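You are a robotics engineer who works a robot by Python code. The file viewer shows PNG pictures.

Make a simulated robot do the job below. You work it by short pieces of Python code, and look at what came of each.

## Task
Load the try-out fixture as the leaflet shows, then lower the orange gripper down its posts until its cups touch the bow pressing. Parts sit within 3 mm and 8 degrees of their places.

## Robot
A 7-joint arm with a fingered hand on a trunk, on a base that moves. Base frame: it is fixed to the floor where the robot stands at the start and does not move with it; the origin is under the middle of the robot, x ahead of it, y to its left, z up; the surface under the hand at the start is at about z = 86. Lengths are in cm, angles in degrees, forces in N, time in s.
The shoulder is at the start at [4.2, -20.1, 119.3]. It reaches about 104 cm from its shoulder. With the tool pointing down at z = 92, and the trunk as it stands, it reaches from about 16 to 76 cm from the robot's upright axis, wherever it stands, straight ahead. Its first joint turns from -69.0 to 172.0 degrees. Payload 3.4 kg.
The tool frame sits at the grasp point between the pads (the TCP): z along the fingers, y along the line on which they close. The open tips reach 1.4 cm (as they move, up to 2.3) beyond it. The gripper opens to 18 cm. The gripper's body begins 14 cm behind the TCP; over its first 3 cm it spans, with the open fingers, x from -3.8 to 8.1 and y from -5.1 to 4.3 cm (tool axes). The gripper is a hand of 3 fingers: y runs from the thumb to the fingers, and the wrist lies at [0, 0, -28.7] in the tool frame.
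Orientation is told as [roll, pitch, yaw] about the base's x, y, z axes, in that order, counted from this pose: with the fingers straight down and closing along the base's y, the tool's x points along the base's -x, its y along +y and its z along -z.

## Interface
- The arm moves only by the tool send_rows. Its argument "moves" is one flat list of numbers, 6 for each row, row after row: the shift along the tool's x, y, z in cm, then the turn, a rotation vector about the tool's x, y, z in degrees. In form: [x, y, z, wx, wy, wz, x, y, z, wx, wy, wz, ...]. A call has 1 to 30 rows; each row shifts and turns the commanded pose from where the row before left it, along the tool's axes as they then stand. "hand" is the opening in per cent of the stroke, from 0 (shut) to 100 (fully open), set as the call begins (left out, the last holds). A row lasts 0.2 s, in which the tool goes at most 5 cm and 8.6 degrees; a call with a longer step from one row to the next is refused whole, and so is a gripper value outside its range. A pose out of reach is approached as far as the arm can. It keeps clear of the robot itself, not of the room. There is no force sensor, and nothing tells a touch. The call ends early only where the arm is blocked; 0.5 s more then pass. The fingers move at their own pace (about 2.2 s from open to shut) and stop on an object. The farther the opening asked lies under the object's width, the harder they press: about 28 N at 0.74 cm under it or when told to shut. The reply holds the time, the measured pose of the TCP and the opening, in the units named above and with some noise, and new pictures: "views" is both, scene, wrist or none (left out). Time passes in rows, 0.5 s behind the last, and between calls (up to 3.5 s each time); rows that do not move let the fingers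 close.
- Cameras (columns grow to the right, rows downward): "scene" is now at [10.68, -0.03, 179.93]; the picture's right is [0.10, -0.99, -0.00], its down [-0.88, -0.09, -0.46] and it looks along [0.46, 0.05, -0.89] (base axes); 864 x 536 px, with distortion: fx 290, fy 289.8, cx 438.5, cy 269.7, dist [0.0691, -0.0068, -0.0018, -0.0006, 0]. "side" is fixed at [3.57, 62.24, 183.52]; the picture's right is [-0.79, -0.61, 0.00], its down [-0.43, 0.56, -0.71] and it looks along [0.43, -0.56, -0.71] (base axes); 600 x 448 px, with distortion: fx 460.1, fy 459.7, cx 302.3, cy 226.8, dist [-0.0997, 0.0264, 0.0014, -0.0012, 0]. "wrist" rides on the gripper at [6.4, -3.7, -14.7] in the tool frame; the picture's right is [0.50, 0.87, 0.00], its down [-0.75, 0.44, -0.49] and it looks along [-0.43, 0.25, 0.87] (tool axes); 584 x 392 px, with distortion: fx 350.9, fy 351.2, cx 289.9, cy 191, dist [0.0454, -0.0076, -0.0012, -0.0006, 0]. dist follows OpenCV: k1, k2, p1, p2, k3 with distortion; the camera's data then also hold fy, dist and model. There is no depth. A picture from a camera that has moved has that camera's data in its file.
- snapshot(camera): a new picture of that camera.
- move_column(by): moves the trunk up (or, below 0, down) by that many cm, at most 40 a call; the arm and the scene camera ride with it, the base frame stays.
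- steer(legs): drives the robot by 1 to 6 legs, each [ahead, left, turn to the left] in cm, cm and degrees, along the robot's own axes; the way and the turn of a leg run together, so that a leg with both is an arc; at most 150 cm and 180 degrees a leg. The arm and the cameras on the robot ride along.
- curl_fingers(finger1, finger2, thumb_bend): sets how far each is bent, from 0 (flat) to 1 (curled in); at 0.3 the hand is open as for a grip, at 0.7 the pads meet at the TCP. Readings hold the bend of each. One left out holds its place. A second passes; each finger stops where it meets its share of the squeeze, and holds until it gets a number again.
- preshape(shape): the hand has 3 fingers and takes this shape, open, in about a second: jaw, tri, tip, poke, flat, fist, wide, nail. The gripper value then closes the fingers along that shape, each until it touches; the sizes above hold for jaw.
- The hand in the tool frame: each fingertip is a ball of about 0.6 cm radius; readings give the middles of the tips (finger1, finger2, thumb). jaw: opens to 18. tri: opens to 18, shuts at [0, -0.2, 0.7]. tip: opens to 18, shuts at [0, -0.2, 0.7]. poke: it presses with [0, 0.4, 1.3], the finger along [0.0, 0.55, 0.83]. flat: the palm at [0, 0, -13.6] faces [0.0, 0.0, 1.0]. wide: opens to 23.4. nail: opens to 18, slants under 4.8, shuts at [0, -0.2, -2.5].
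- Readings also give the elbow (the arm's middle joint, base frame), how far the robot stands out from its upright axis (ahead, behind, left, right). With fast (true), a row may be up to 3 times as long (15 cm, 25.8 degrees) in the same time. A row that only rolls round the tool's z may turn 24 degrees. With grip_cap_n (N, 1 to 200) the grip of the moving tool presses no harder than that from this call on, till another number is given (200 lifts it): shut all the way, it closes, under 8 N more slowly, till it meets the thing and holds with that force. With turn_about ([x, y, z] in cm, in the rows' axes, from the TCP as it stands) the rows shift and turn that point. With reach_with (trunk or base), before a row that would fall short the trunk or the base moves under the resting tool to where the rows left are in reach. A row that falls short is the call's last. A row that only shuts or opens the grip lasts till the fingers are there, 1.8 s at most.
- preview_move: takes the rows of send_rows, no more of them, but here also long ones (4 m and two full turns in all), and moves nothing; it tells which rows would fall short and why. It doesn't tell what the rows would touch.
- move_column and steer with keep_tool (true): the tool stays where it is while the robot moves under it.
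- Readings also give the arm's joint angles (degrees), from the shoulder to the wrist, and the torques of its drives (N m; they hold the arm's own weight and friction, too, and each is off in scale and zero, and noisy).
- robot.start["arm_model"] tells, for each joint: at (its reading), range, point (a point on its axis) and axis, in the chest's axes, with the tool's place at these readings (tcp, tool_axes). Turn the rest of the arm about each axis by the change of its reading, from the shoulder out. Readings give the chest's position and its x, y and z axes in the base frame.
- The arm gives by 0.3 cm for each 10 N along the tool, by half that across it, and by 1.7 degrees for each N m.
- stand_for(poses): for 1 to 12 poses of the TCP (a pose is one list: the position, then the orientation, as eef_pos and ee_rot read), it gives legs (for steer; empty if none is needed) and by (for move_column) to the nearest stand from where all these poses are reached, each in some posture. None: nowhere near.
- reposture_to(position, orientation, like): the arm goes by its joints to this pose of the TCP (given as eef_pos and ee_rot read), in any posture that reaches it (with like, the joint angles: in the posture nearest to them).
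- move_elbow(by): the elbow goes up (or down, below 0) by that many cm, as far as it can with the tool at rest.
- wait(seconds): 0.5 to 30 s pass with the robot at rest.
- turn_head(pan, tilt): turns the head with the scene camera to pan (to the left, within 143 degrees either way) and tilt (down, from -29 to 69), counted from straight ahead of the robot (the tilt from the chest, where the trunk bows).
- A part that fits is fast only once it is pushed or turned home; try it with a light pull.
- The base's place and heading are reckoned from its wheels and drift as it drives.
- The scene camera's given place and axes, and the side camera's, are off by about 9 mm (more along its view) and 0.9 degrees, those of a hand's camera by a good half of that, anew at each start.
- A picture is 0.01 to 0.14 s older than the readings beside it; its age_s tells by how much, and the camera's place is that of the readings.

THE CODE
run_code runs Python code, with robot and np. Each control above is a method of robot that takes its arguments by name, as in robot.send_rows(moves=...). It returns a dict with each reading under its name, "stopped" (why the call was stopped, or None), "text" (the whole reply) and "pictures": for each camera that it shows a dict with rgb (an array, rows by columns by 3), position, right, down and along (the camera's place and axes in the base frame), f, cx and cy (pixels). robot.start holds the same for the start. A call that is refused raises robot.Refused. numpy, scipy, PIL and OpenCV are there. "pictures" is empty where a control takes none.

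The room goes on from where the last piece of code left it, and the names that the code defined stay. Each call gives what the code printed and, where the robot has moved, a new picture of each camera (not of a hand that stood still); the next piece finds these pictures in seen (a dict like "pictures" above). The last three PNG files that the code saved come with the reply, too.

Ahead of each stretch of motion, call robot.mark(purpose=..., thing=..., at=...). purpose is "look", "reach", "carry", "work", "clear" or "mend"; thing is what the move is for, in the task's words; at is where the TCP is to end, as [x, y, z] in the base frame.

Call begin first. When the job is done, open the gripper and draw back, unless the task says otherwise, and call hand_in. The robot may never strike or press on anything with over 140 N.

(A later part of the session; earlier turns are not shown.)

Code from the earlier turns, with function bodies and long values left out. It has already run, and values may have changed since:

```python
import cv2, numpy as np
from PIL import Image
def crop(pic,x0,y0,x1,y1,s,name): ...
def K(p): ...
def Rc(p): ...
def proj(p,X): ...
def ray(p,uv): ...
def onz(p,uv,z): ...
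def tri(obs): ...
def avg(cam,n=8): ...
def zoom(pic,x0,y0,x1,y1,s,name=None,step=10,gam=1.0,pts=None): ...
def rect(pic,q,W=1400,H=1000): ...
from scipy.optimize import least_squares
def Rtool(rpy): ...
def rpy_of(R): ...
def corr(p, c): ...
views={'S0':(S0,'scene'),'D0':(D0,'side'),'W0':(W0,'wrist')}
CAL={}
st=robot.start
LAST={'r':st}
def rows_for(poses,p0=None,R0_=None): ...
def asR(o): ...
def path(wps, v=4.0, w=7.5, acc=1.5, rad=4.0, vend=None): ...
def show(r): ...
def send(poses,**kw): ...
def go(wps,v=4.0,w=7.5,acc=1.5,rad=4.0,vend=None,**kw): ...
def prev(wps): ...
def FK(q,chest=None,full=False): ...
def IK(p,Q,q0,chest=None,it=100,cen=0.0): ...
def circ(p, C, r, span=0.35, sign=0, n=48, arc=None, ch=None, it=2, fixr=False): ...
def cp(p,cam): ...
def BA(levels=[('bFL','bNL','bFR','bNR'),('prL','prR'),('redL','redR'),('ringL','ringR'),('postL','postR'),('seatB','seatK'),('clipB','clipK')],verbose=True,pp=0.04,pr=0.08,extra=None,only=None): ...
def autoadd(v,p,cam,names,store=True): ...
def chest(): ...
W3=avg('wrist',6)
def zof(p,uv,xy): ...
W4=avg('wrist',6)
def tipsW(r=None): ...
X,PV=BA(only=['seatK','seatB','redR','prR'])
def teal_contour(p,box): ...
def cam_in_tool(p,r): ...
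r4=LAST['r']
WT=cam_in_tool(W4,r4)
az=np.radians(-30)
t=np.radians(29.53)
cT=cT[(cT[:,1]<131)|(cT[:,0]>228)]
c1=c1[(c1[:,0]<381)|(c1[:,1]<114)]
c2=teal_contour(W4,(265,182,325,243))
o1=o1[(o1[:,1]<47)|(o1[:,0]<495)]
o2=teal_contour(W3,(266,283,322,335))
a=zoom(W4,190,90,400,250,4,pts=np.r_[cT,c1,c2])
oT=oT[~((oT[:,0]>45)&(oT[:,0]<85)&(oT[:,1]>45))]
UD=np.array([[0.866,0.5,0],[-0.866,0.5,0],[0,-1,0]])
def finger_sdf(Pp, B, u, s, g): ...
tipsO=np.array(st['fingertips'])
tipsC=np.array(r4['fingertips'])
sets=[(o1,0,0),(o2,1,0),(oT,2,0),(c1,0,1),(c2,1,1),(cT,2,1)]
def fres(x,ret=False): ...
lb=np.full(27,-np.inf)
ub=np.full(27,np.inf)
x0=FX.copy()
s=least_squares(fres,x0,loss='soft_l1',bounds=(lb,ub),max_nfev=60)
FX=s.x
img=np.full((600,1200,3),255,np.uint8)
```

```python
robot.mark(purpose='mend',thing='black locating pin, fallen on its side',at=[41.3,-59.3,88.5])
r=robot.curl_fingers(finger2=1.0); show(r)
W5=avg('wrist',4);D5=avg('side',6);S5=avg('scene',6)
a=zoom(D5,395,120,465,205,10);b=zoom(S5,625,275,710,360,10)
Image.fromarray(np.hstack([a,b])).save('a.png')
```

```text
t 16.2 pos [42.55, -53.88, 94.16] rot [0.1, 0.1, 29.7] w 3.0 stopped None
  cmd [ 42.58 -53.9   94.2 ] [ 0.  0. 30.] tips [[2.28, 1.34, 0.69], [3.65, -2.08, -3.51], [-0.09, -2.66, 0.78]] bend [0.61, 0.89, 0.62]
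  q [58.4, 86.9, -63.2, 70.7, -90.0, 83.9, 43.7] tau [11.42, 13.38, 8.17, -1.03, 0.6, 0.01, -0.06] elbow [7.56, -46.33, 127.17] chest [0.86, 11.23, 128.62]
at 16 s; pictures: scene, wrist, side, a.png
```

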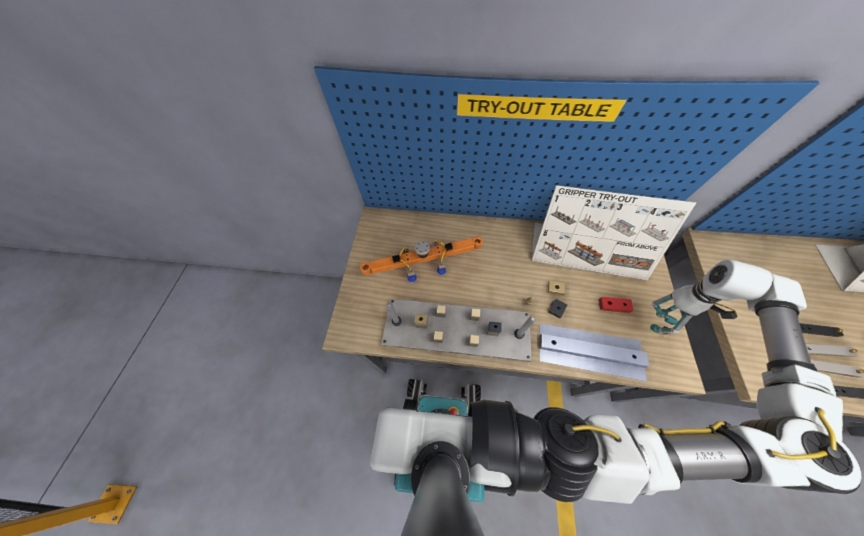

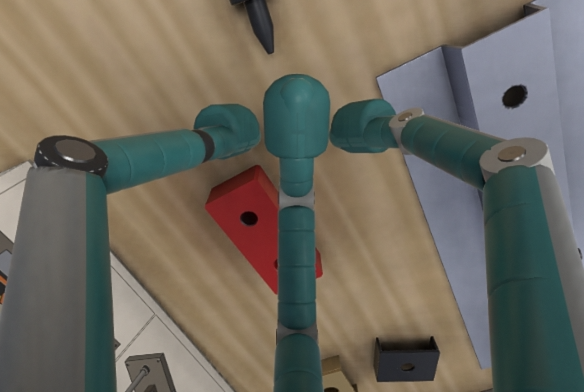

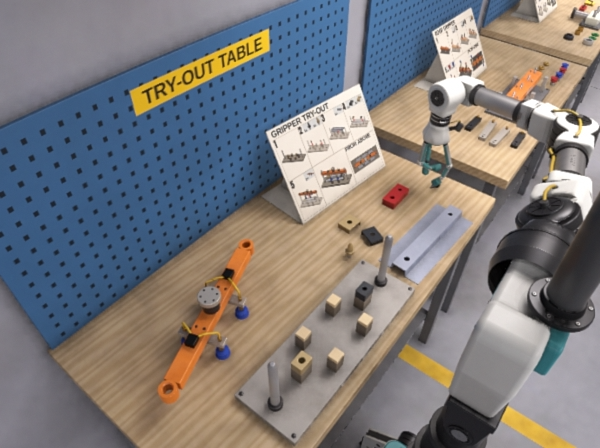

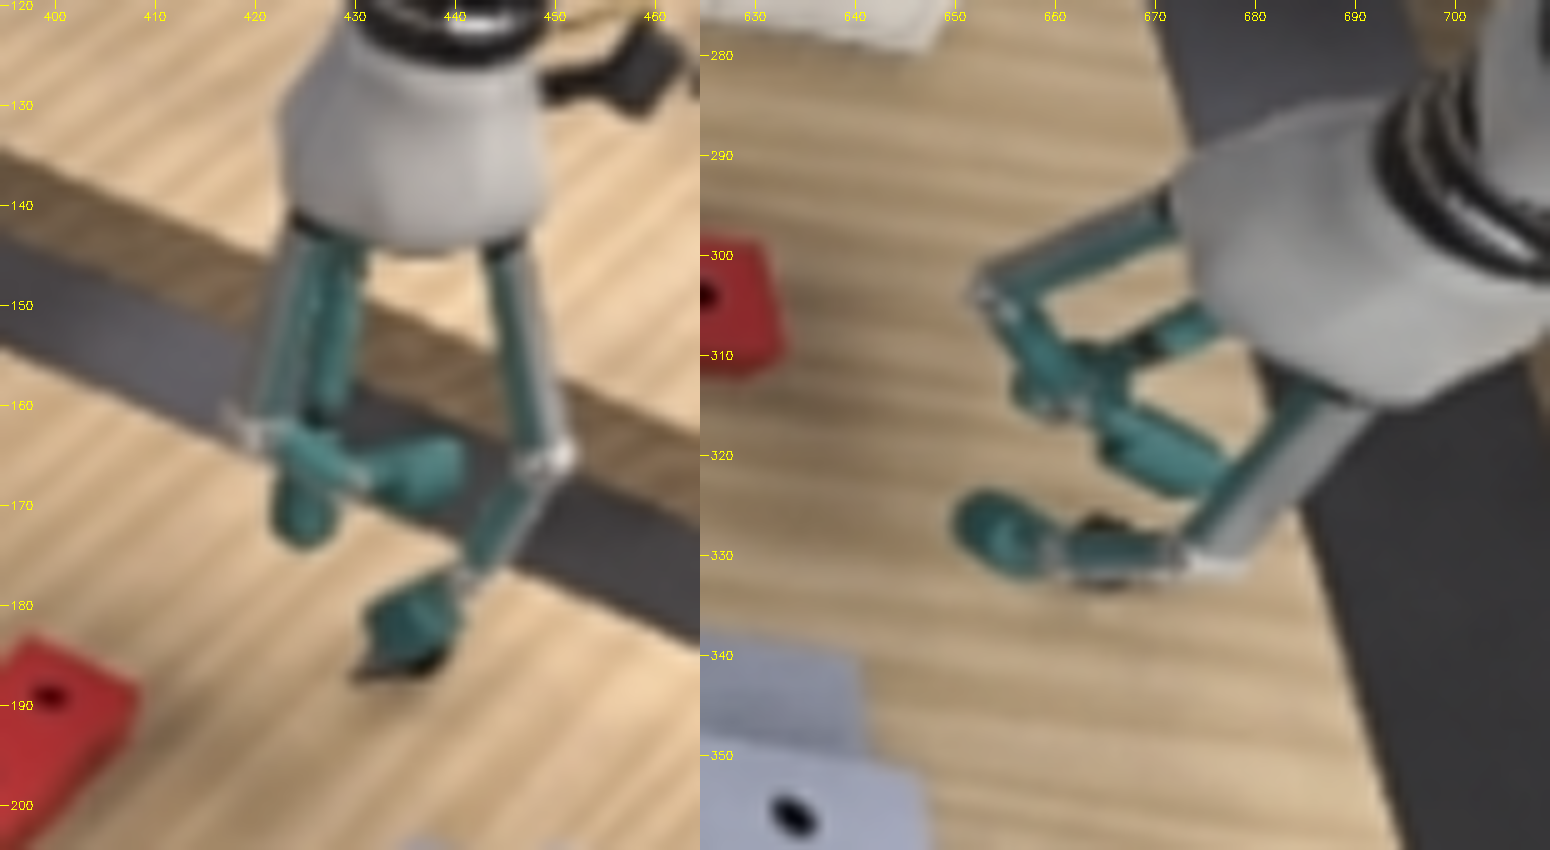

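```python
r5=LAST['r']; tips5=np.array(r5['fingertips'])
eT=teal_contour(W5,(188,95,262,165)); eT=eT[((eT[:,1]<126)|(eT[:,0]>222))]
e1=teal_contour(W5,(331,93,394,158)); e1=e1[((e1[:,0]<388)|(e1[:,1]<110))]
e2=teal_contour(W5,(262,68,332,160)); e2=e2[(e2[:,1]<154)&((e2[:,1]<112)|(e2[:,1]>138)|(e2[:,0]<300))]
zoom(W5,180,60,420,220,5,'a.png',pts=np.r_[eT,e1,e2])
sets=[(o1,0,0),(o2,1,0),(oT,2,0),(c1,0,1),(c2,1,1),(cT,2,1),(e1,0,2),(eT,2,2),(e2,1,2)]
TP=[tipsO,tipsC,tips5]
def fres(x):
    c=x[:6]; g=x[6:13]; sl=np.radians(x[13:16]); dF=x[16:25].reshape(3,3); dth=x[25:27]; dS=x[27:45].reshape(9,2)
    q=corr(WT,c); r=[]
    for j,(pts,i,k) in enumerate(sets):
        s=sl[min(k,1)]+(np.radians(dth[min(k,1)]) if i==2 else 0); u=UD[i]
        if j==8: s=sl[2]
        B=TP[k][i]+dF[i]+dS[j,0]*u+dS[j,1]*np.array([0,0,1.])
        D=ray(q,pts); t0=(B-q['position'])@D.T
        ts=t0[:,None]+np.linspace(-3,3,101)[None]
        Pp=q['position']+ts[:,:,None]*D[:,None,:]
        r+=list((finger_sdf(Pp,B,u,s,g).min(1)+0.02)/0.06)
    sg=np.array([[.08,.08]]*3+[[.4,.3]]*3+[[.1,.1]]*2+[[1,1]])
    r+=list((c-CAL['wrist'])/np.array([.15,.22,.36,.15,.19,.15]))+list(dF.ravel()/0.06)+list((dS/sg).ravel())+[(g[0]-0.6)/0.03,dth[0]/10,dth[1]/10]
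    return np.array(r)
x0=np.r_[FX[:6],FX[6:13],0,41,110,np.zeros(9),-10,-10,np.zeros(18)]
lb=np.full(45,-np.inf);ub=np.full(45,np.inf);lb[11]=0.2;ub[11]=1.15;lb[12]=0.05;ub[12]=0.5
s=least_squares(fres,x0,loss='soft_l1',bounds=(lb,ub),max_nfev=40)
FY=s.x;print(s.cost,len(s.fun)); print('cam',FY[:6].round(2),'geom',FY[6:13].round(2),'slant',FY[13:16].round(1),'dF',FY[16:25].round(2),FY[25:27].round(1));print(FY[27:].reshape(9,2).round(2).tolist())
print('sd',np.sqrt(np.diag(np.linalg.pinv(s.jac.T@s.jac))).round(2)[:16])
d5=cp(D5,'side');s5=cp(S5,'scene')
Rt=Rtool(r5['ee_rot']);Pt=np.array(r5['eef_pos'])
for nm,a,b in [('f2 knuckle',(420.5,163),(653,303.5)),('f2 distal',(430.5,167.5),(661.5,314)),('f1 knuckle',(449,166),(675,329.5)),('f1 distal',(441,177.5),(660,329.7))]:
    Y,e=tri([(d5,a),(s5,b)]); print(nm,(Rt.T@(Y-Pt)).round(1),e)
```

```text
33.90046125596207 636
cam [-0.06  0.27 -0.18 -0.3  -0.61 -0.29] geom [ 0.6   1.15  0.54  0.57 -1.93  0.98  0.05] slant [ -4.8  42.  105.6] dF [-0.03 -0.04  0.    0.    0.01  0.01  0.02  0.01 -0.01] [ -8.1 -14.5]
[[-0.05, -0.03], [0.0, 0.02], [0.03, -0.05], [-0.3, -0.02], [-0.14, 0.09], [-0.2, -0.08], [-0.04, 0.06], [-0.08, 0.05], [0.16, -0.35]]
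sd [0.07 0.07 0.14 0.15 0.19 0.17 0.02 0.01 0.03 0.06 0.05 0.08 0.07 1.02
 1.01 2.61]
f2 knuckle [-3.1  2.5 -6.6] [array([-0.5, -0.4]), array([0. , 0.7])]
f2 distal [ 0.5  0.4 -3.9] [array([-0.7, -0.5]), array([0.1, 0.9])]
f1 knuckle [ 5.6  2.6 -6.6] [array([-0.4, -0.3]), array([0.1, 0.5])]
f1 distal [ 4.1  2.9 -2.1] [array([-0.2, -0.1]), array([0. , 0.3])]
at 16 s; pictures: a.png
```

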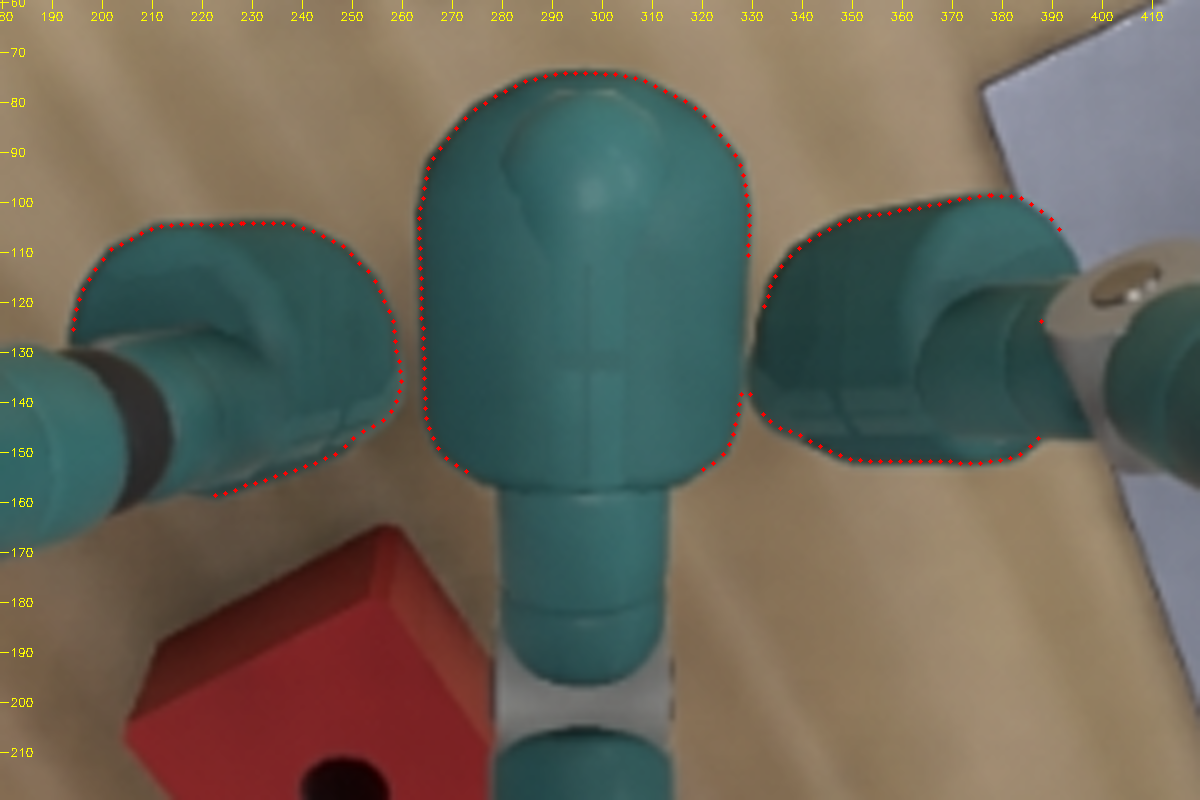

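```python
Z=np.array([0,0,1.])
def hv(az): return np.array([np.cos(np.radians(az)),np.sin(np.radians(az)),0])
def Rpick(psi,al):
    a=hv(psi);c,s=np.cos(np.radians(al)),np.sin(np.radians(al))
    z=-Z*c-a*s;y=-a*c+Z*s
    return np.c_[np.cross(y,z),y,z]
def Rplace(phi,al):
    h=hv(phi);c,s=np.cos(np.radians(al)),np.sin(np.radians(al))
    z=-Z*s-h*c;y=h*s-Z*c
    return np.c_[np.cross(y,z),y,z]
PIN=np.array([0,0.69,0.7])
psi=79;al=47
Rp=Rpick(psi,al); pinch=np.array([41.0,-61.1,87.3])+1.35*hv(psi)
Pp=pinch-Rp@PIN
print(Pp,rpy_of(Rp))
q=np.array(r5['joint angles'])
q=IK(Pp+[0,2,7],asR(100),q,chest())[0]
q,e=IK(Pp,Rp,q,chest());print(q.round(0),e)
for phi in (-30,-15,0,20,45):
    Rq=Rplace(phi,al);Pq=np.array([34.2,-3.5,96])-Rq@PIN
    qq,e=IK(Pq,Rq,[115,50,-100,100,-70,95,-100],chest(),it=60,cen=0.1);print(phi,qq.round(0),e.round(2),FK(qq,chest(),True)[2][3].round(0))
    _=prev([(Pp+[0,1,4],asR(100)),(Pp+[0,2,7],Rp),(Pp,Rp),(Pp+[0,1,10],Rp),((44,-35,102),asR(215)),(Pq+[7,-3,6],Rq),(Pq+[0,0,4],Rq),(Pq,Rq)])
```

```text
[ 41.44506703 -58.81032862  87.2727648 ] [ 47.   0. 169.]
[  58.   75.  -75.   84. -140.   92.  -64.] 0.0011270037378597955
-30 [  83.   56. -101.   97.  -56.   89. -114.] 0.0 [ 27. -38. 124.]
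every row is in reach
fingertips at the last pose, as now bent (base frame): [[35.7, -1.7, 95.6], [36.7, -0.8, 101.0], [32.1, -2.3, 98.2]]
-15 [  86.   48. -105.   93.  -58.   95. -124.] 0.0 [ 30. -35. 125.]
every row is in reach
fingertips at the last pose, as now bent (base frame): [[35.2, -1.4, 95.6], [35.9, -0.2, 101.0], [31.8, -2.9, 98.2]]
0 [  90.   41. -109.   91.  -59.   99. -133.] 0.0 [ 33. -32. 127.]
every row is in reach
fingertips at the last pose, as now bent (base frame): [[34.6, -1.2, 95.6], [35.0, 0.1, 101.0], [31.7, -3.5, 98.2]]
20 [  94.   33. -114.   91.  -63.  103. -145.] 0.0 [ 37. -27. 129.]
every row is in reach
fingertips at the last pose, as now bent (base frame): [[33.8, -1.2, 95.6], [33.8, 0.2, 101.0], [31.9, -4.3, 98.2]]
45 [  98.   24. -118.   95.  -70.  105. -158.] 0.0 [ 39. -22. 131.]
every row is in reach
fingertips at the last pose, as now bent (base frame): [[32.9, -1.6, 95.6], [32.2, -0.4, 101.0], [32.5, -5.2, 98.2]]
at 16 s; pictures: scene, wrist, side
```

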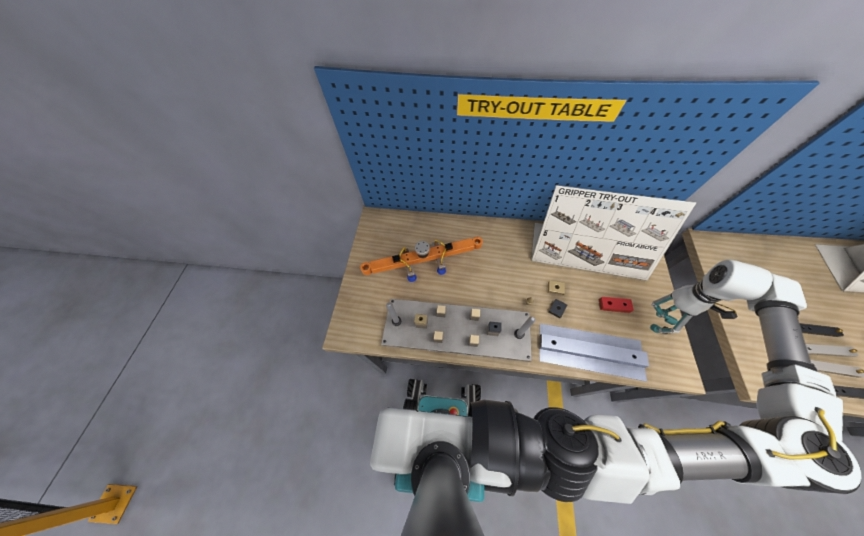

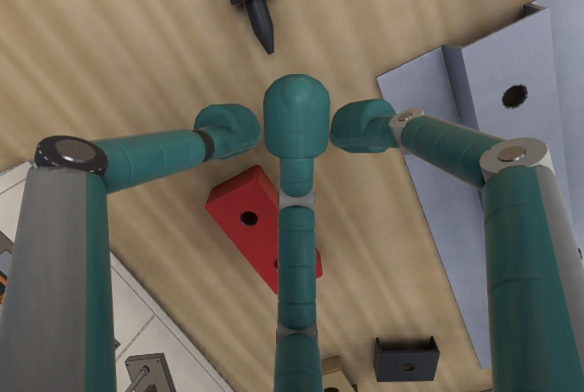

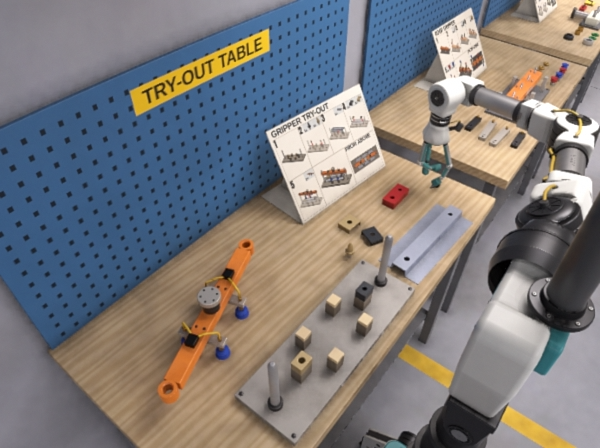

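```python
ps=path([(Pp+[0,0.3,7],Rp)],w=8.2,acc=1.5)
tt=np.array([[3.1,1.8,.7],[-3.1,1.8,.7],[0,-3.6,.7],[0,-6.7,-6.6],[6.4,-3.7,-14.7]])
print(len(ps),min((p+tt@R.T)[:,2].min() for p,R in ps))
r=send(ps,hand=33)
W6=avg('wrist',6);D6=avg('side',6);S6=avg('scene',4);r6=r
```

```text
20 91.16249262005375
t 20.7 pos [41.48, -58.54, 94.27] rot [46.8, 0.0, 168.8] w 5.84 stopped None
  cmd [ 41.45 -58.51  94.27] [ 47.   0. 169.] tips [[3.14, 1.86, 0.75], [-3.09, 1.83, 0.77], [0.03, -3.58, 0.83]] bend [0.57, 0.57, 0.57]
  q [68.4, 79.6, -78.1, 90.6, -137.6, 98.4, -67.2] tau [13.57, 8.91, 8.46, -0.08, -0.22, 0.2, 0.02] elbow [12.04, -45.3, 125.43] chest [0.82, 11.37, 128.67]
at 21 s; pictures: scene, wrist, side
```

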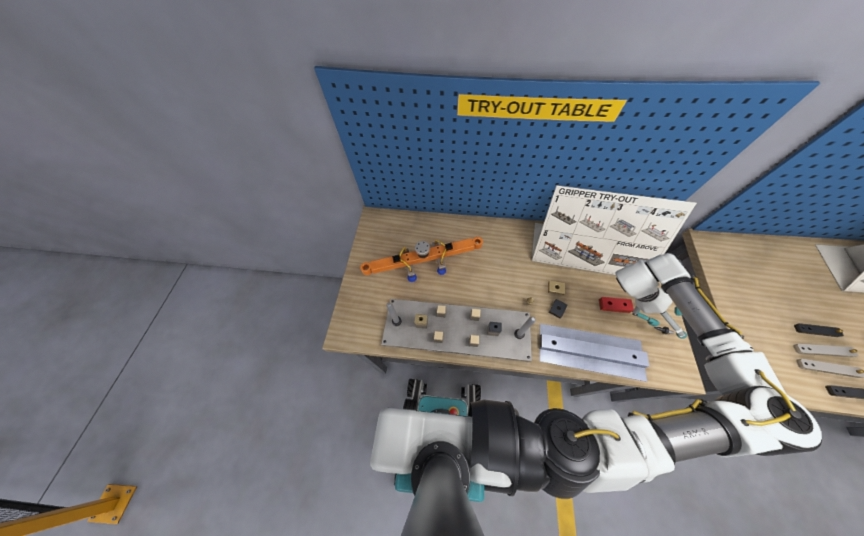

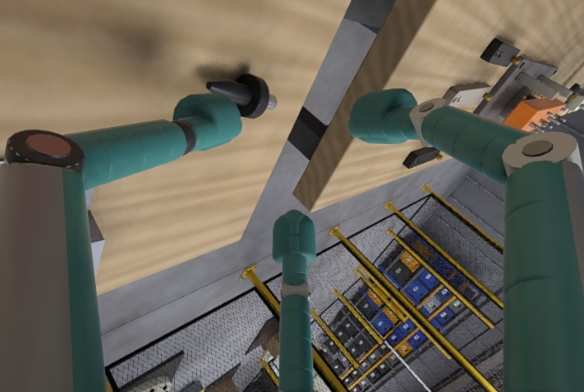

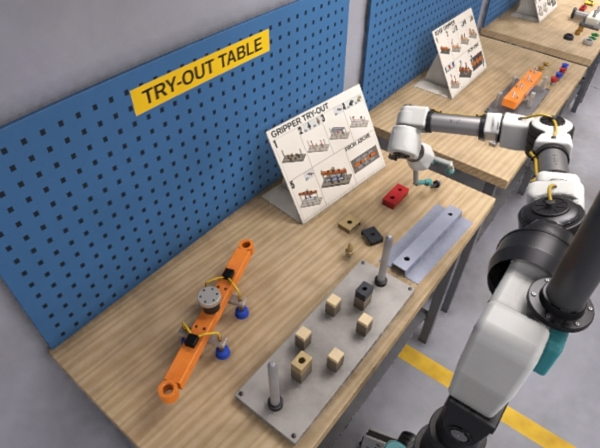

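```python
r=robot.curl_fingers(thumb_bend=0.92); show(r)
W7=avg('wrist',6);D7=avg('side',6);S7=avg('scene',4);r7=r
zoom(W7,190,55,300,135,12,'a.png',gam=0.6,step=5)
```

```text
t 22.1 pos [41.46, -58.58, 94.3] rot [46.8, 0.1, 168.8] w 3.19 stopped None
  cmd [ 41.45 -58.51  94.27] [ 47.   0. 169.] tips [[3.14, 1.86, 0.75], [-3.09, 1.83, 0.77], [0.03, 3.78, -2.12]] bend [0.57, 0.57, 0.92]
  q [68.4, 79.7, -78.0, 90.6, -137.6, 98.4, -67.2] tau [13.86, 8.43, 8.56, -0.5, -0.12, 0.26, -0.05] elbow [12.15, -45.09, 125.5] chest [0.81, 11.38, 128.67]
at 22 s; pictures: scene, wrist, side, a.png
```

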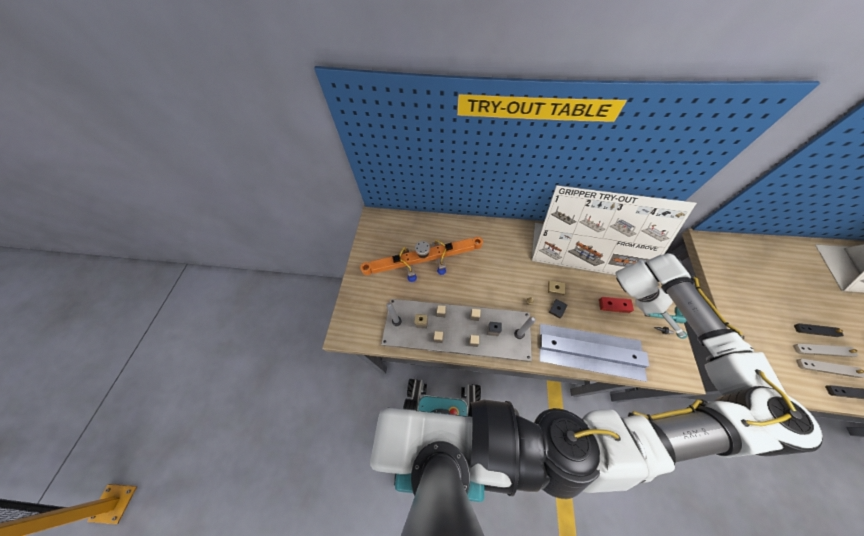

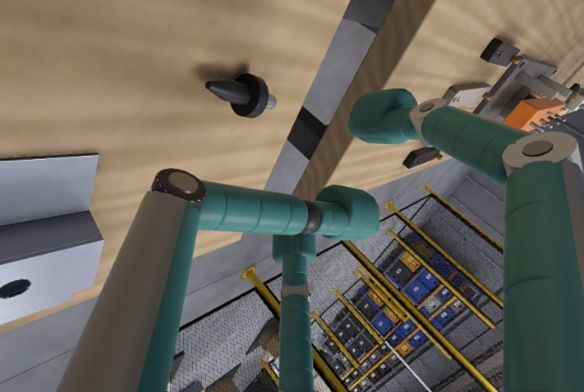

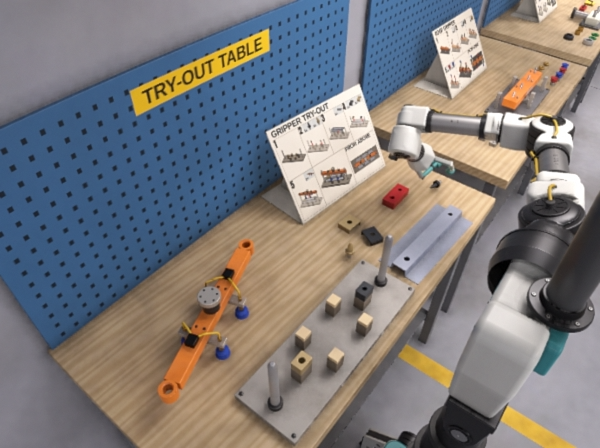

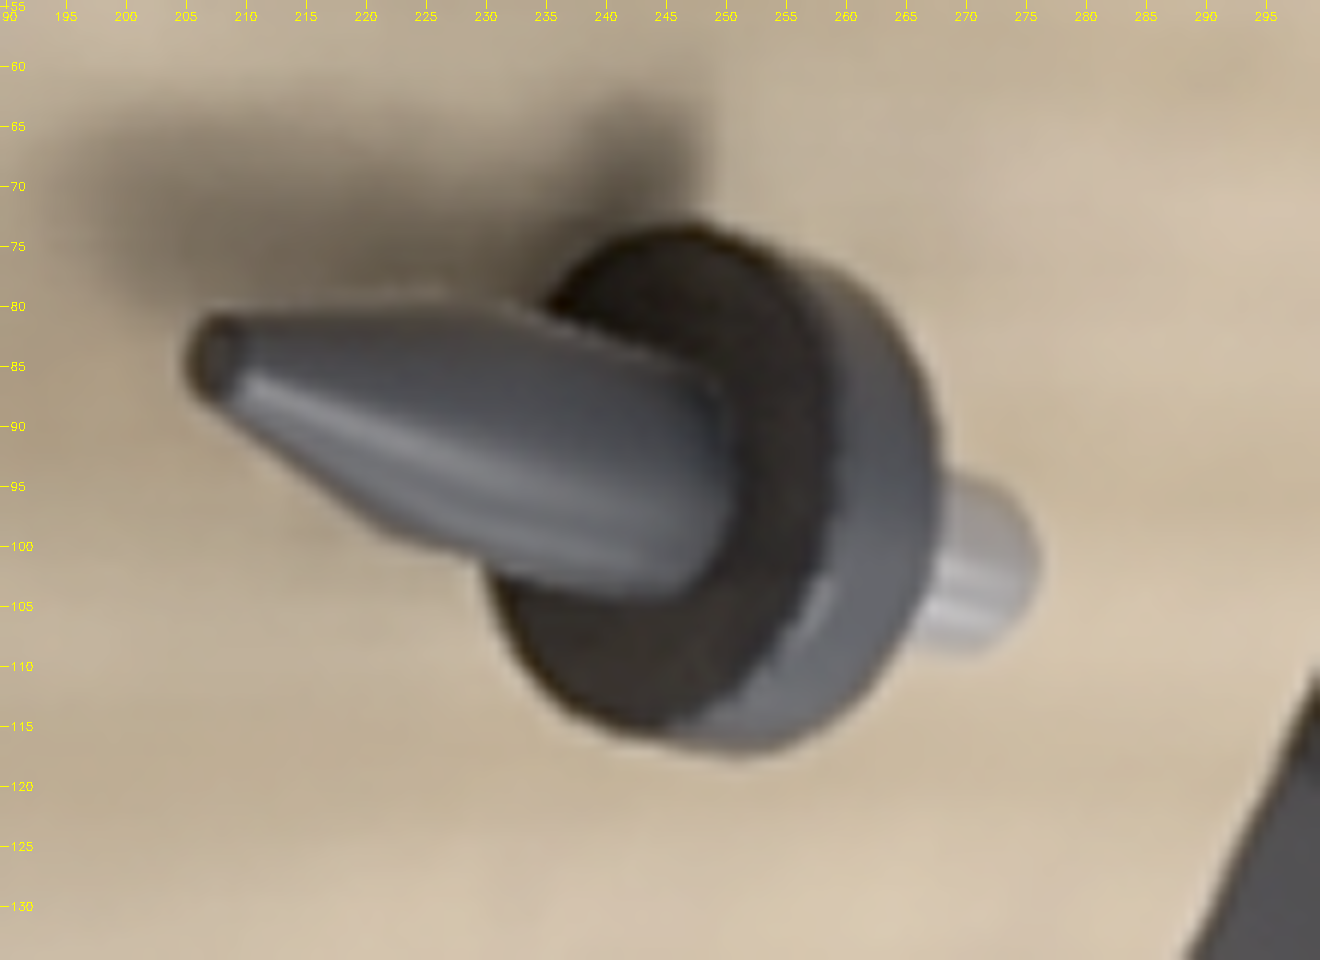

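```python
def pin_sdf(Pp,C,a,g):
    Rcol,h,rc,s1,s2,rt,rs,s0=g   # collar radius, half thickness, stem r, stem end, tip s, tip r, shank r, shank end
    Y=Pp-C; s=Y@a; r=np.sqrt(np.maximum((Y*Y).sum(-1)-s*s,0))
    def box(r,s,R,lo,hi):
        qx=r-R;qy=np.abs(s-(lo+hi)/2)-(hi-lo)/2
        return np.minimum(np.maximum(qx,qy),0)+np.hypot(np.maximum(qx,0),np.maximum(qy,0))
    k=(rc-rt)/(s2-s1)
    stem=np.maximum(box(r,s,rc,0,s2),(r-(rc-k*(s-s1)))/np.hypot(1,k))
    return np.minimum(np.minimum(box(r,s,Rcol,-h,h),stem),box(r,s,rs,s0,0))
def silres(q,pts,C,a,g):
    D=ray(q,pts); t0=(C-q['position'])@D.T
    ts=t0[:,None]+np.linspace(-3.5,3.5,281)[None]
    return pin_sdf(q['position']+ts[:,:,None]*D[:,None,:],C,a,g).min(1)
p7=np.array([(205,85),(206,81.5),(208.5,80.3),(215,80),(222,79.7),(228,79.8),(233,80.7),(237,77),(241,74.3),(246,73),(251,74),(256,76),(261,78.5),(265,84),(267.3,90),(271,94.3),(274.5,96.7),(276.3,101),(274.8,106),(271,108.7),(267,108.7),(263.5,111),(259,115.3),(252,117.5),(246,116.8),(240,115),(235,111.7),(231.5,106.5),(229.8,102.5),(227,100.8),(222,99),(215,94),(209,89.7),(206,87.7)])
p4=np.array([(229.3,0.5),(231.5,5.5),(233.5,7.2),(240,5.6),(246,9),(248,17),(251,26),(254.5,34.5),(260,43),(266,52),(269,55),(272.5,54.3),(274.2,52),(274,42),(273.6,32),(273,26),(270,17),(266.5,6)])
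def azel(az,el): return hv(az)*np.cos(np.radians(el))+Z*np.sin(np.radians(el))
def pres(x):
    C=x[:3];a=azel(x[3],x[4]);g=x[5:13]
    q7=corr(W7,CAL['wrist']+x[13:19]);q4=corr(W4,CAL['wrist']+x[19:25])
    return np.r_[silres(q7,p7,C,a,g)/0.02,silres(q4,p4,C,a,g)/0.02,x[13:25]/np.array(([.1]*3+[.15]*3)*2),(g[0]-1.29)/0.02]
x0=np.r_[41,-61.1,87.3,79,0,1.29,0.35,0.59,1.85,3.15,0.2,0.5,-2.25,np.zeros(12)]
s=least_squares(pres,x0,loss='soft_l1');print(s.cost,s.x[:5].round(2),s.x[5:13].round(2),s.x[13:].round(2))
print(np.sqrt(np.diag(np.linalg.pinv(s.jac.T@s.jac))).round(2)[:13])
GK=s.x[5:13];PK=s.x[:5].copy();off7=s.x[13:19]
autoadd('W7',W7,'wrist',['prR'],store=False); del views['W7']
print('flange corner',onz(cp(W7,'wrist'),(99,153.5),86.2),onz(PV['W4'],(376,77),86.2),onz(PV['W3'],(357.3,53.5),86.2))
```

```text
11.962942284321521 [ 40.96 -61.25  87.25  77.07  -0.29] [ 1.25  0.38  0.57  1.91  3.23  0.19  0.47 -2.17] [-0.02  0.01 -0.04 -0.   -0.   -0.   -0.01 -0.04 -0.02  0.03 -0.02  0.02]
[0.09 0.11 0.17 0.22 0.4  0.01 0.02 0.01 0.06 0.03 0.01 0.01 0.03]
W7 prR [ 0.12 -0.15  0.  ] 0.67 0.007 [ 13.9 288.3]
flange corner [[ 37.00930218 -53.41599548  86.2       ]] [[ 36.79445856 -53.39778184  86.2       ]] [[ 36.76459554 -53.32971283  86.2       ]]
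at 22 s; pictures: none, as the robot has not moved
```

```python
GF=FY[6:13].copy();GF[4]=-2.0;GF[6]=0.2
def slant(rho,i): return np.radians(np.interp(rho,[0.6,2.5,9.6],[53,42,-4])-(12 if i==2 else 0))
gg=np.stack(np.meshgrid(np.arange(-1,4.2,0.06),np.arange(-1.3,1.31,0.06),np.arange(-3.6,2,0.06),indexing='ij'),-1).reshape(-1,3)
def finger_pts(i,rho,z=0.72):
    u=UD[i];w=np.cross(Z,u);B=u*rho+Z*z
    Pp_=B+gg[:,:1]*u+gg[:,1:2]*w+gg[:,2:]*Z
    F=finger_sdf(Pp_,B,u,slant(rho,i),GF); return Pp_[(F<0)&(F>-0.06)]
psi=PK[3];a=hv(psi);Ck=PK[:3]
for al in (47,):
  Rp=Rpick(psi,al)
  for sp in (1.2,1.35,1.5):
    Pp=Ck+sp*a-Rp@np.array([0,0.675,0.72])
    for rho in (1.35,1.6,2.0,3.6):
        F=Pp+finger_pts(0,rho)@Rp.T
        s_=(F-Ck)@a; rr=np.linalg.norm(F-Ck-s_[:,None]*a,axis=1)
        print(al,sp,rho,'pin',pin_sdf(F,Ck,a,GK).min().round(2),'collar gap',(s_[rr<1.27].min()-0.38).round(2) if (rr<1.27).any() else None,'table',(F[:,2].min()-86).round(2))
```

```text
47 1.2 1.35 pin -0.26 collar gap -0.5 table 0.31
47 1.2 1.6 pin -0.16 collar gap -0.41 table 0.42
47 1.2 2.0 pin 0.08 collar gap 0.27 table 0.59
47 1.2 3.6 pin 1.39 collar gap None table 1.26
47 1.35 1.35 pin -0.18 collar gap -0.35 table 0.31
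47 1.35 1.6 pin -0.11 collar gap -0.26 table 0.42
47 1.35 2.0 pin 0.13 collar gap 0.42 table 0.59
47 1.35 3.6 pin 1.4 collar gap None table 1.26
47 1.5 1.35 pin -0.11 collar gap -0.2 table 0.31
47 1.5 1.6 pin -0.03 collar gap -0.11 table 0.42
47 1.5 2.0 pin 0.18 collar gap 0.57 table 0.59
47 1.5 3.6 pin 1.42 collar gap None table 1.26
at 22 s; pictures: none, as the robot has not moved
```

```python
al=47;Rp=Rpick(psi,al)
qt=corr(WT,CAL['wrist']);d=ray(qt,(179,183))[0];kn=qt['position']+d*(0.65-qt['position'][0])/d[0];kn[0]=0
Pp=Ck+1.65*a-Rp@np.array([0,0.70,0.75])+[0,0,-0.03]
print('thumb knuckle',kn.round(1),(Pp+Rp@kn).round(1),'target',Pp.round(2))
assert (Pp+Rp@kn)[2]>87.4
r=go([(Pp,Rp)],v=2,acc=1,vend=0.35,grip_cap_n=7)
W8=avg('wrist',6);D8=avg('side',6);r8=r
q=cp(W8,'wrist')
zoom(W8,230,100,420,260,6,'a.png',gam=0.7,pts=np.r_[proj(q,[Ck,Ck+3.23*a,Ck+1.65*a,Ck-2.17*a]),proj(q,tipsW())])
```

```text
thumb knuckle [ 0.  -4.2 -6.3] [ 43.2 -51.3  88.5] target [ 41.56 -58.64  87.22]
t 24.1 pos [41.43, -58.62, 87.33] rot [46.9, -0.3, 167.3] w 3.4 stopped None
  cmd [ 41.56 -58.64  87.22] [ 47.    0.  167.1] tips [[3.14, 1.86, 0.75], [-3.09, 1.83, 0.77], [0.05, 4.06, -2.29]] bend [0.57, 0.57, 0.92]
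  q [66.8, 74.9, -84.8, 83.7, -137.2, 92.4, -61.5] tau [14.52, 8.58, 7.77, -0.59, -0.14, 0.23, -0.01] elbow [14.7, -44.46, 123.2] chest [0.94, 11.37, 128.35]
at 24 s; pictures: scene, wrist, side, a.png
```

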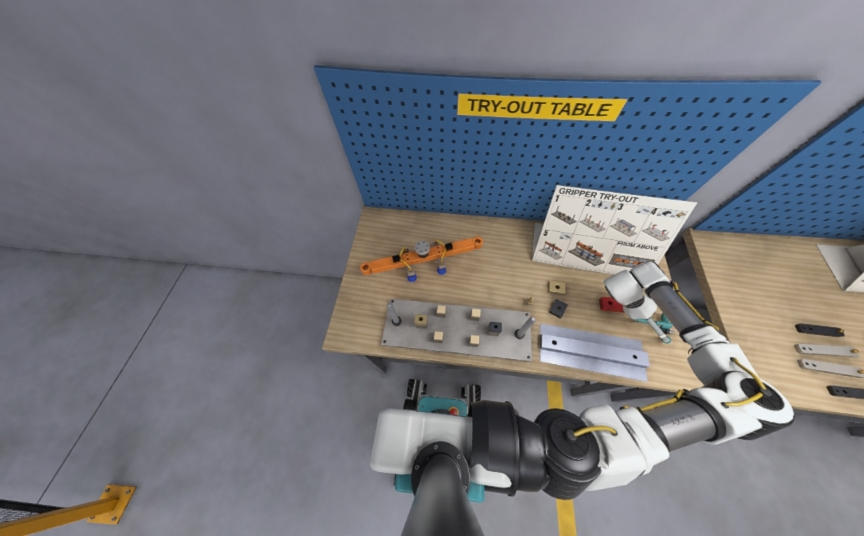

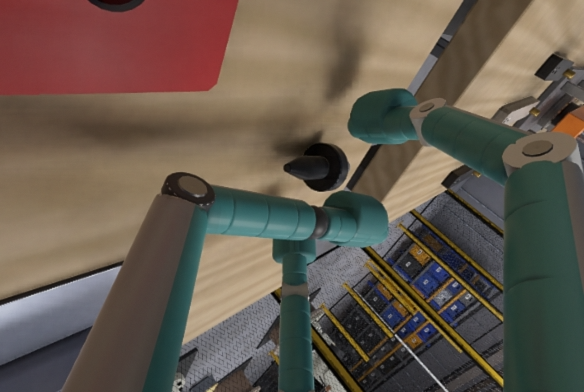

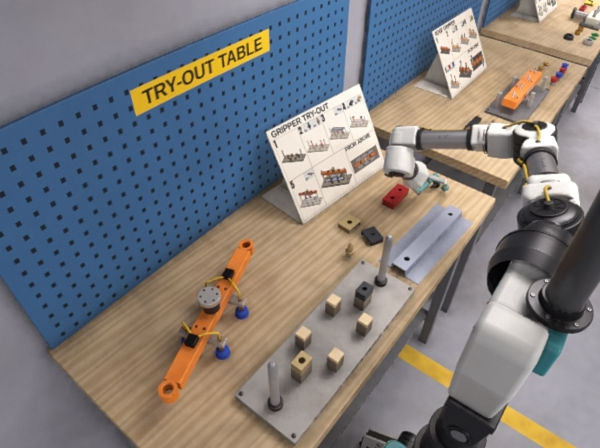

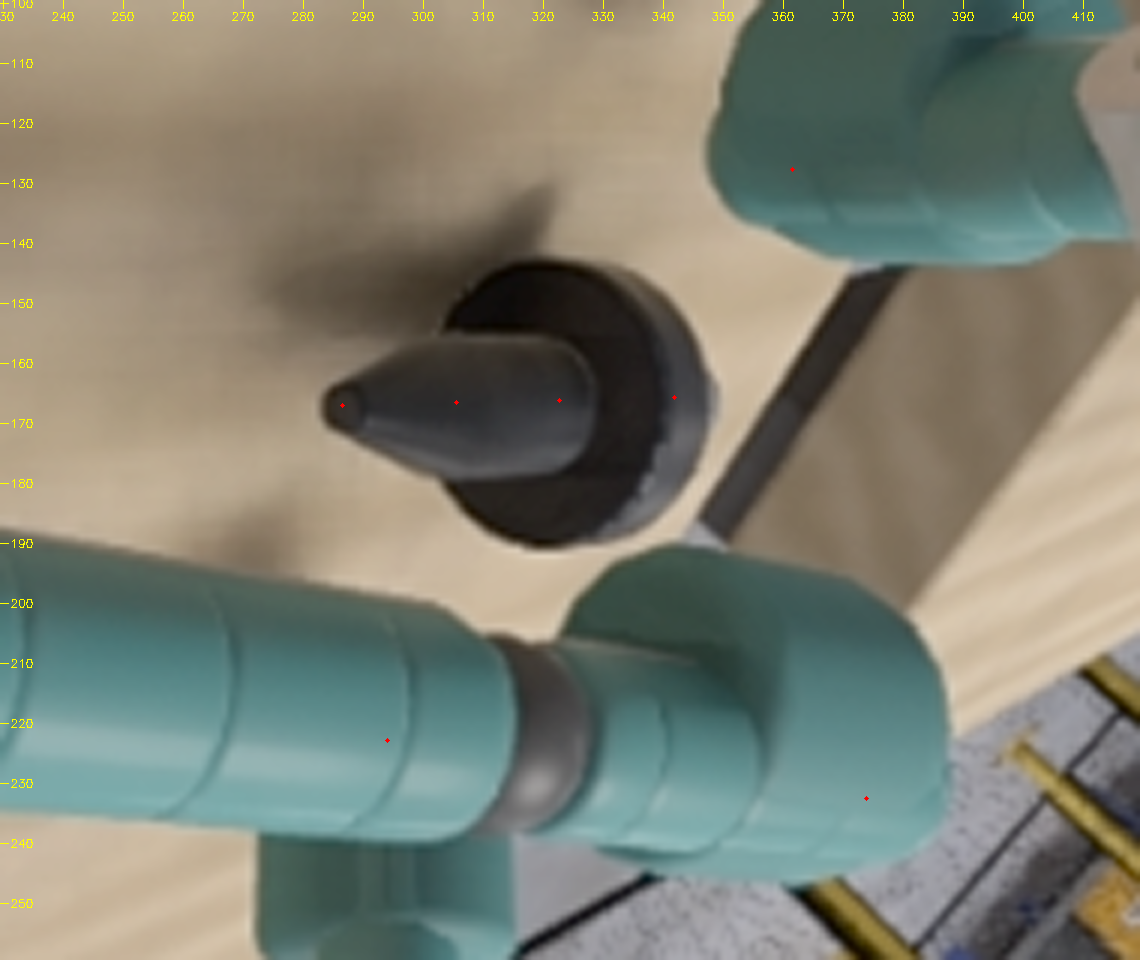

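```python
def toolpose(p):
    Rw=Rc(p).T;Rn=Rc(WT).T;Rt=Rw@Rn.T
    return p['position']-Rt@WT['position'],Rt
Pt,Rt=toolpose(W8);print(Pt.round(2),rpy_of(Rt).round(2),'pinch in tool',(Rt.T@(Ck+1.65*a-Pt)).round(2),(Rt.T@a).round(3))
print([robot.snapshot(camera='wrist')['pictures']['wrist']['position'] for i in range(3)])
pt=Rt.T@(Ck+1.65*a-Pt)
assert np.abs(pt-[0,0.7,0.75]).max()<0.2
r=robot.curl_fingers(finger1=0.71,finger2=0.71); show(r)
W9=avg('wrist',6);r9=r
q=cp(W9,'wrist')
zoom(W9,230,100,420,260,6,'a.png',gam=0.7,pts=np.r_[proj(q,[Ck,Ck+3.23*a,Ck+1.65*a,Ck-2.17*a]),proj(q,tipsW())])
```

```text
[ 41.57 -58.63  87.37] [ 46.95  -0.24 167.09] pinch in tool [-0.01  0.63  0.84] [ 0.    -0.683 -0.731]
[array([ 50.8 , -47.13,  94.67]), array([ 50.8 , -47.13,  94.67]), array([ 50.8 , -47.13,  94.67])]
t 25.4 pos [41.42, -58.62, 87.33] rot [46.9, -0.3, 167.3] w 3.15 stopped None
  cmd [ 41.56 -58.64  87.22] [ 47.    0.  167.1] tips [[1.36, 0.75, 0.78], [-1.57, 0.95, 0.78], [0.05, 4.06, -2.29]] bend [0.65, 0.64, 0.92]
  q [66.8, 75.0, -84.8, 83.7, -137.2, 92.4, -61.5] tau [15.19, 8.82, 7.84, -0.55, -0.15, 0.32, -0.05] elbow [14.49, -44.22, 123.3] chest [0.94, 11.37, 128.35]
at 25 s; pictures: scene, wrist, side, a.png
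```

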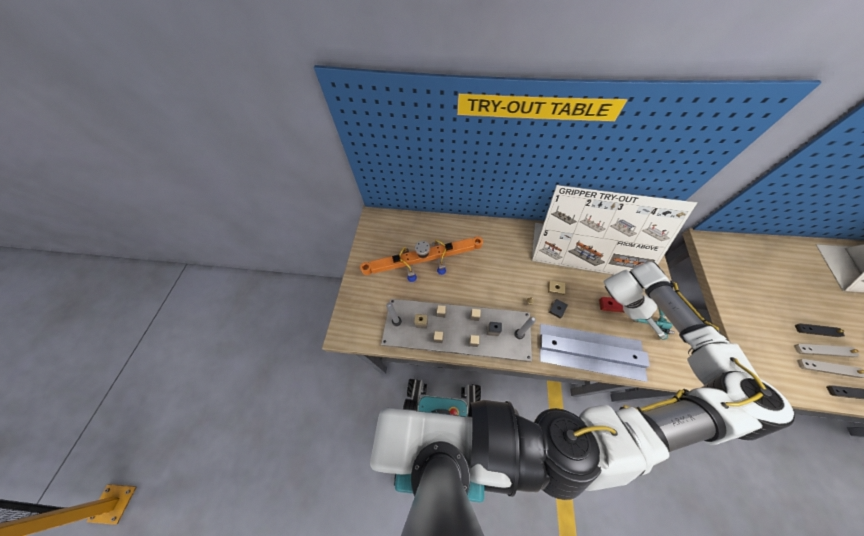

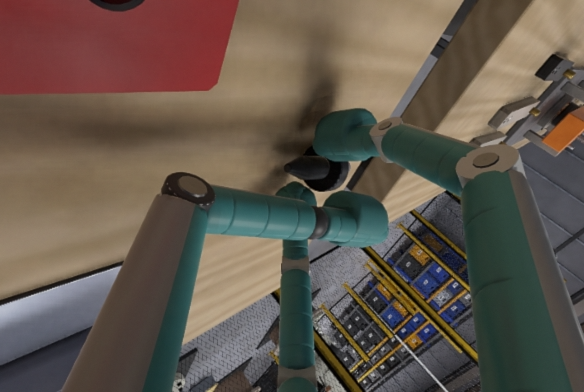

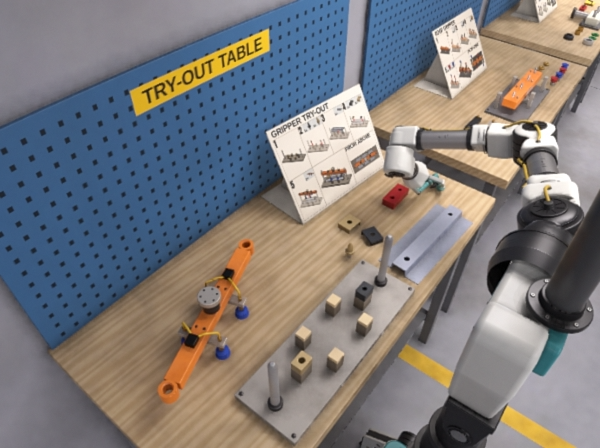

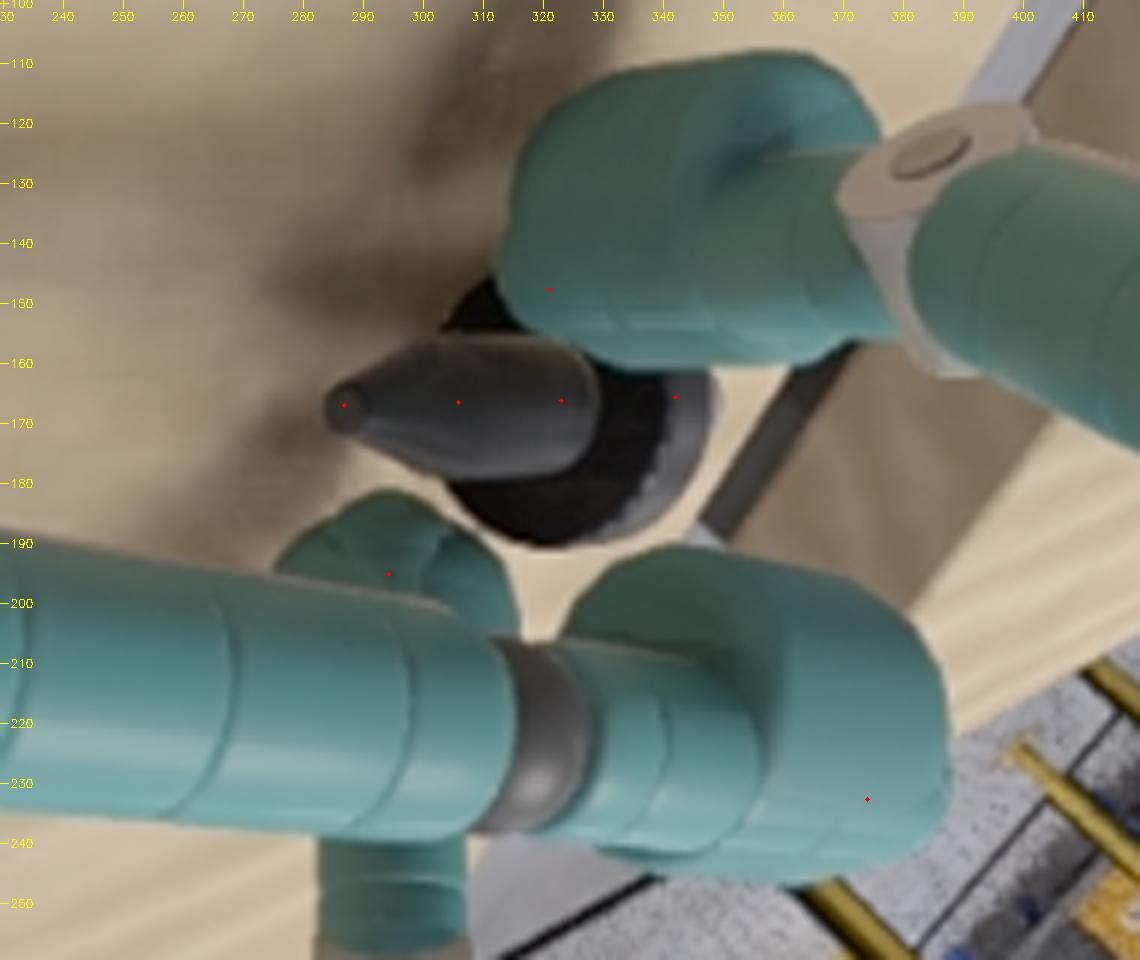

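```python
r=robot.wait(seconds=0.5); show(r)
W9=avg('wrist',6);r9=r
q=cp(W9,'wrist')
zoom(W9,230,100,420,260,6,'a.png',gam=0.7,pts=np.r_[proj(q,[Ck,Ck+3.23*a,Ck+1.65*a,Ck-2.17*a]),proj(q,tipsW())])
```

```text
t 25.9 pos [41.42, -58.63, 87.32] rot [46.9, -0.3, 167.3] w 3.29 stopped None
  cmd [ 41.56 -58.64  87.22] [ 47.    0.  167.1] tips [[1.0, 0.37, 0.73], [-1.15, 0.55, 0.73], [0.05, 4.06, -2.29]] bend [0.68, 0.67, 0.92]
  q [66.8, 75.0, -84.8, 83.7, -137.2, 92.4, -61.5] tau [14.92, 8.72, 7.93, -0.76, -0.1, 0.28, -0.03] elbow [14.69, -44.15, 123.15] chest [0.94, 11.37, 128.35]
at 26 s; pictures: scene, wrist, side, a.png
```

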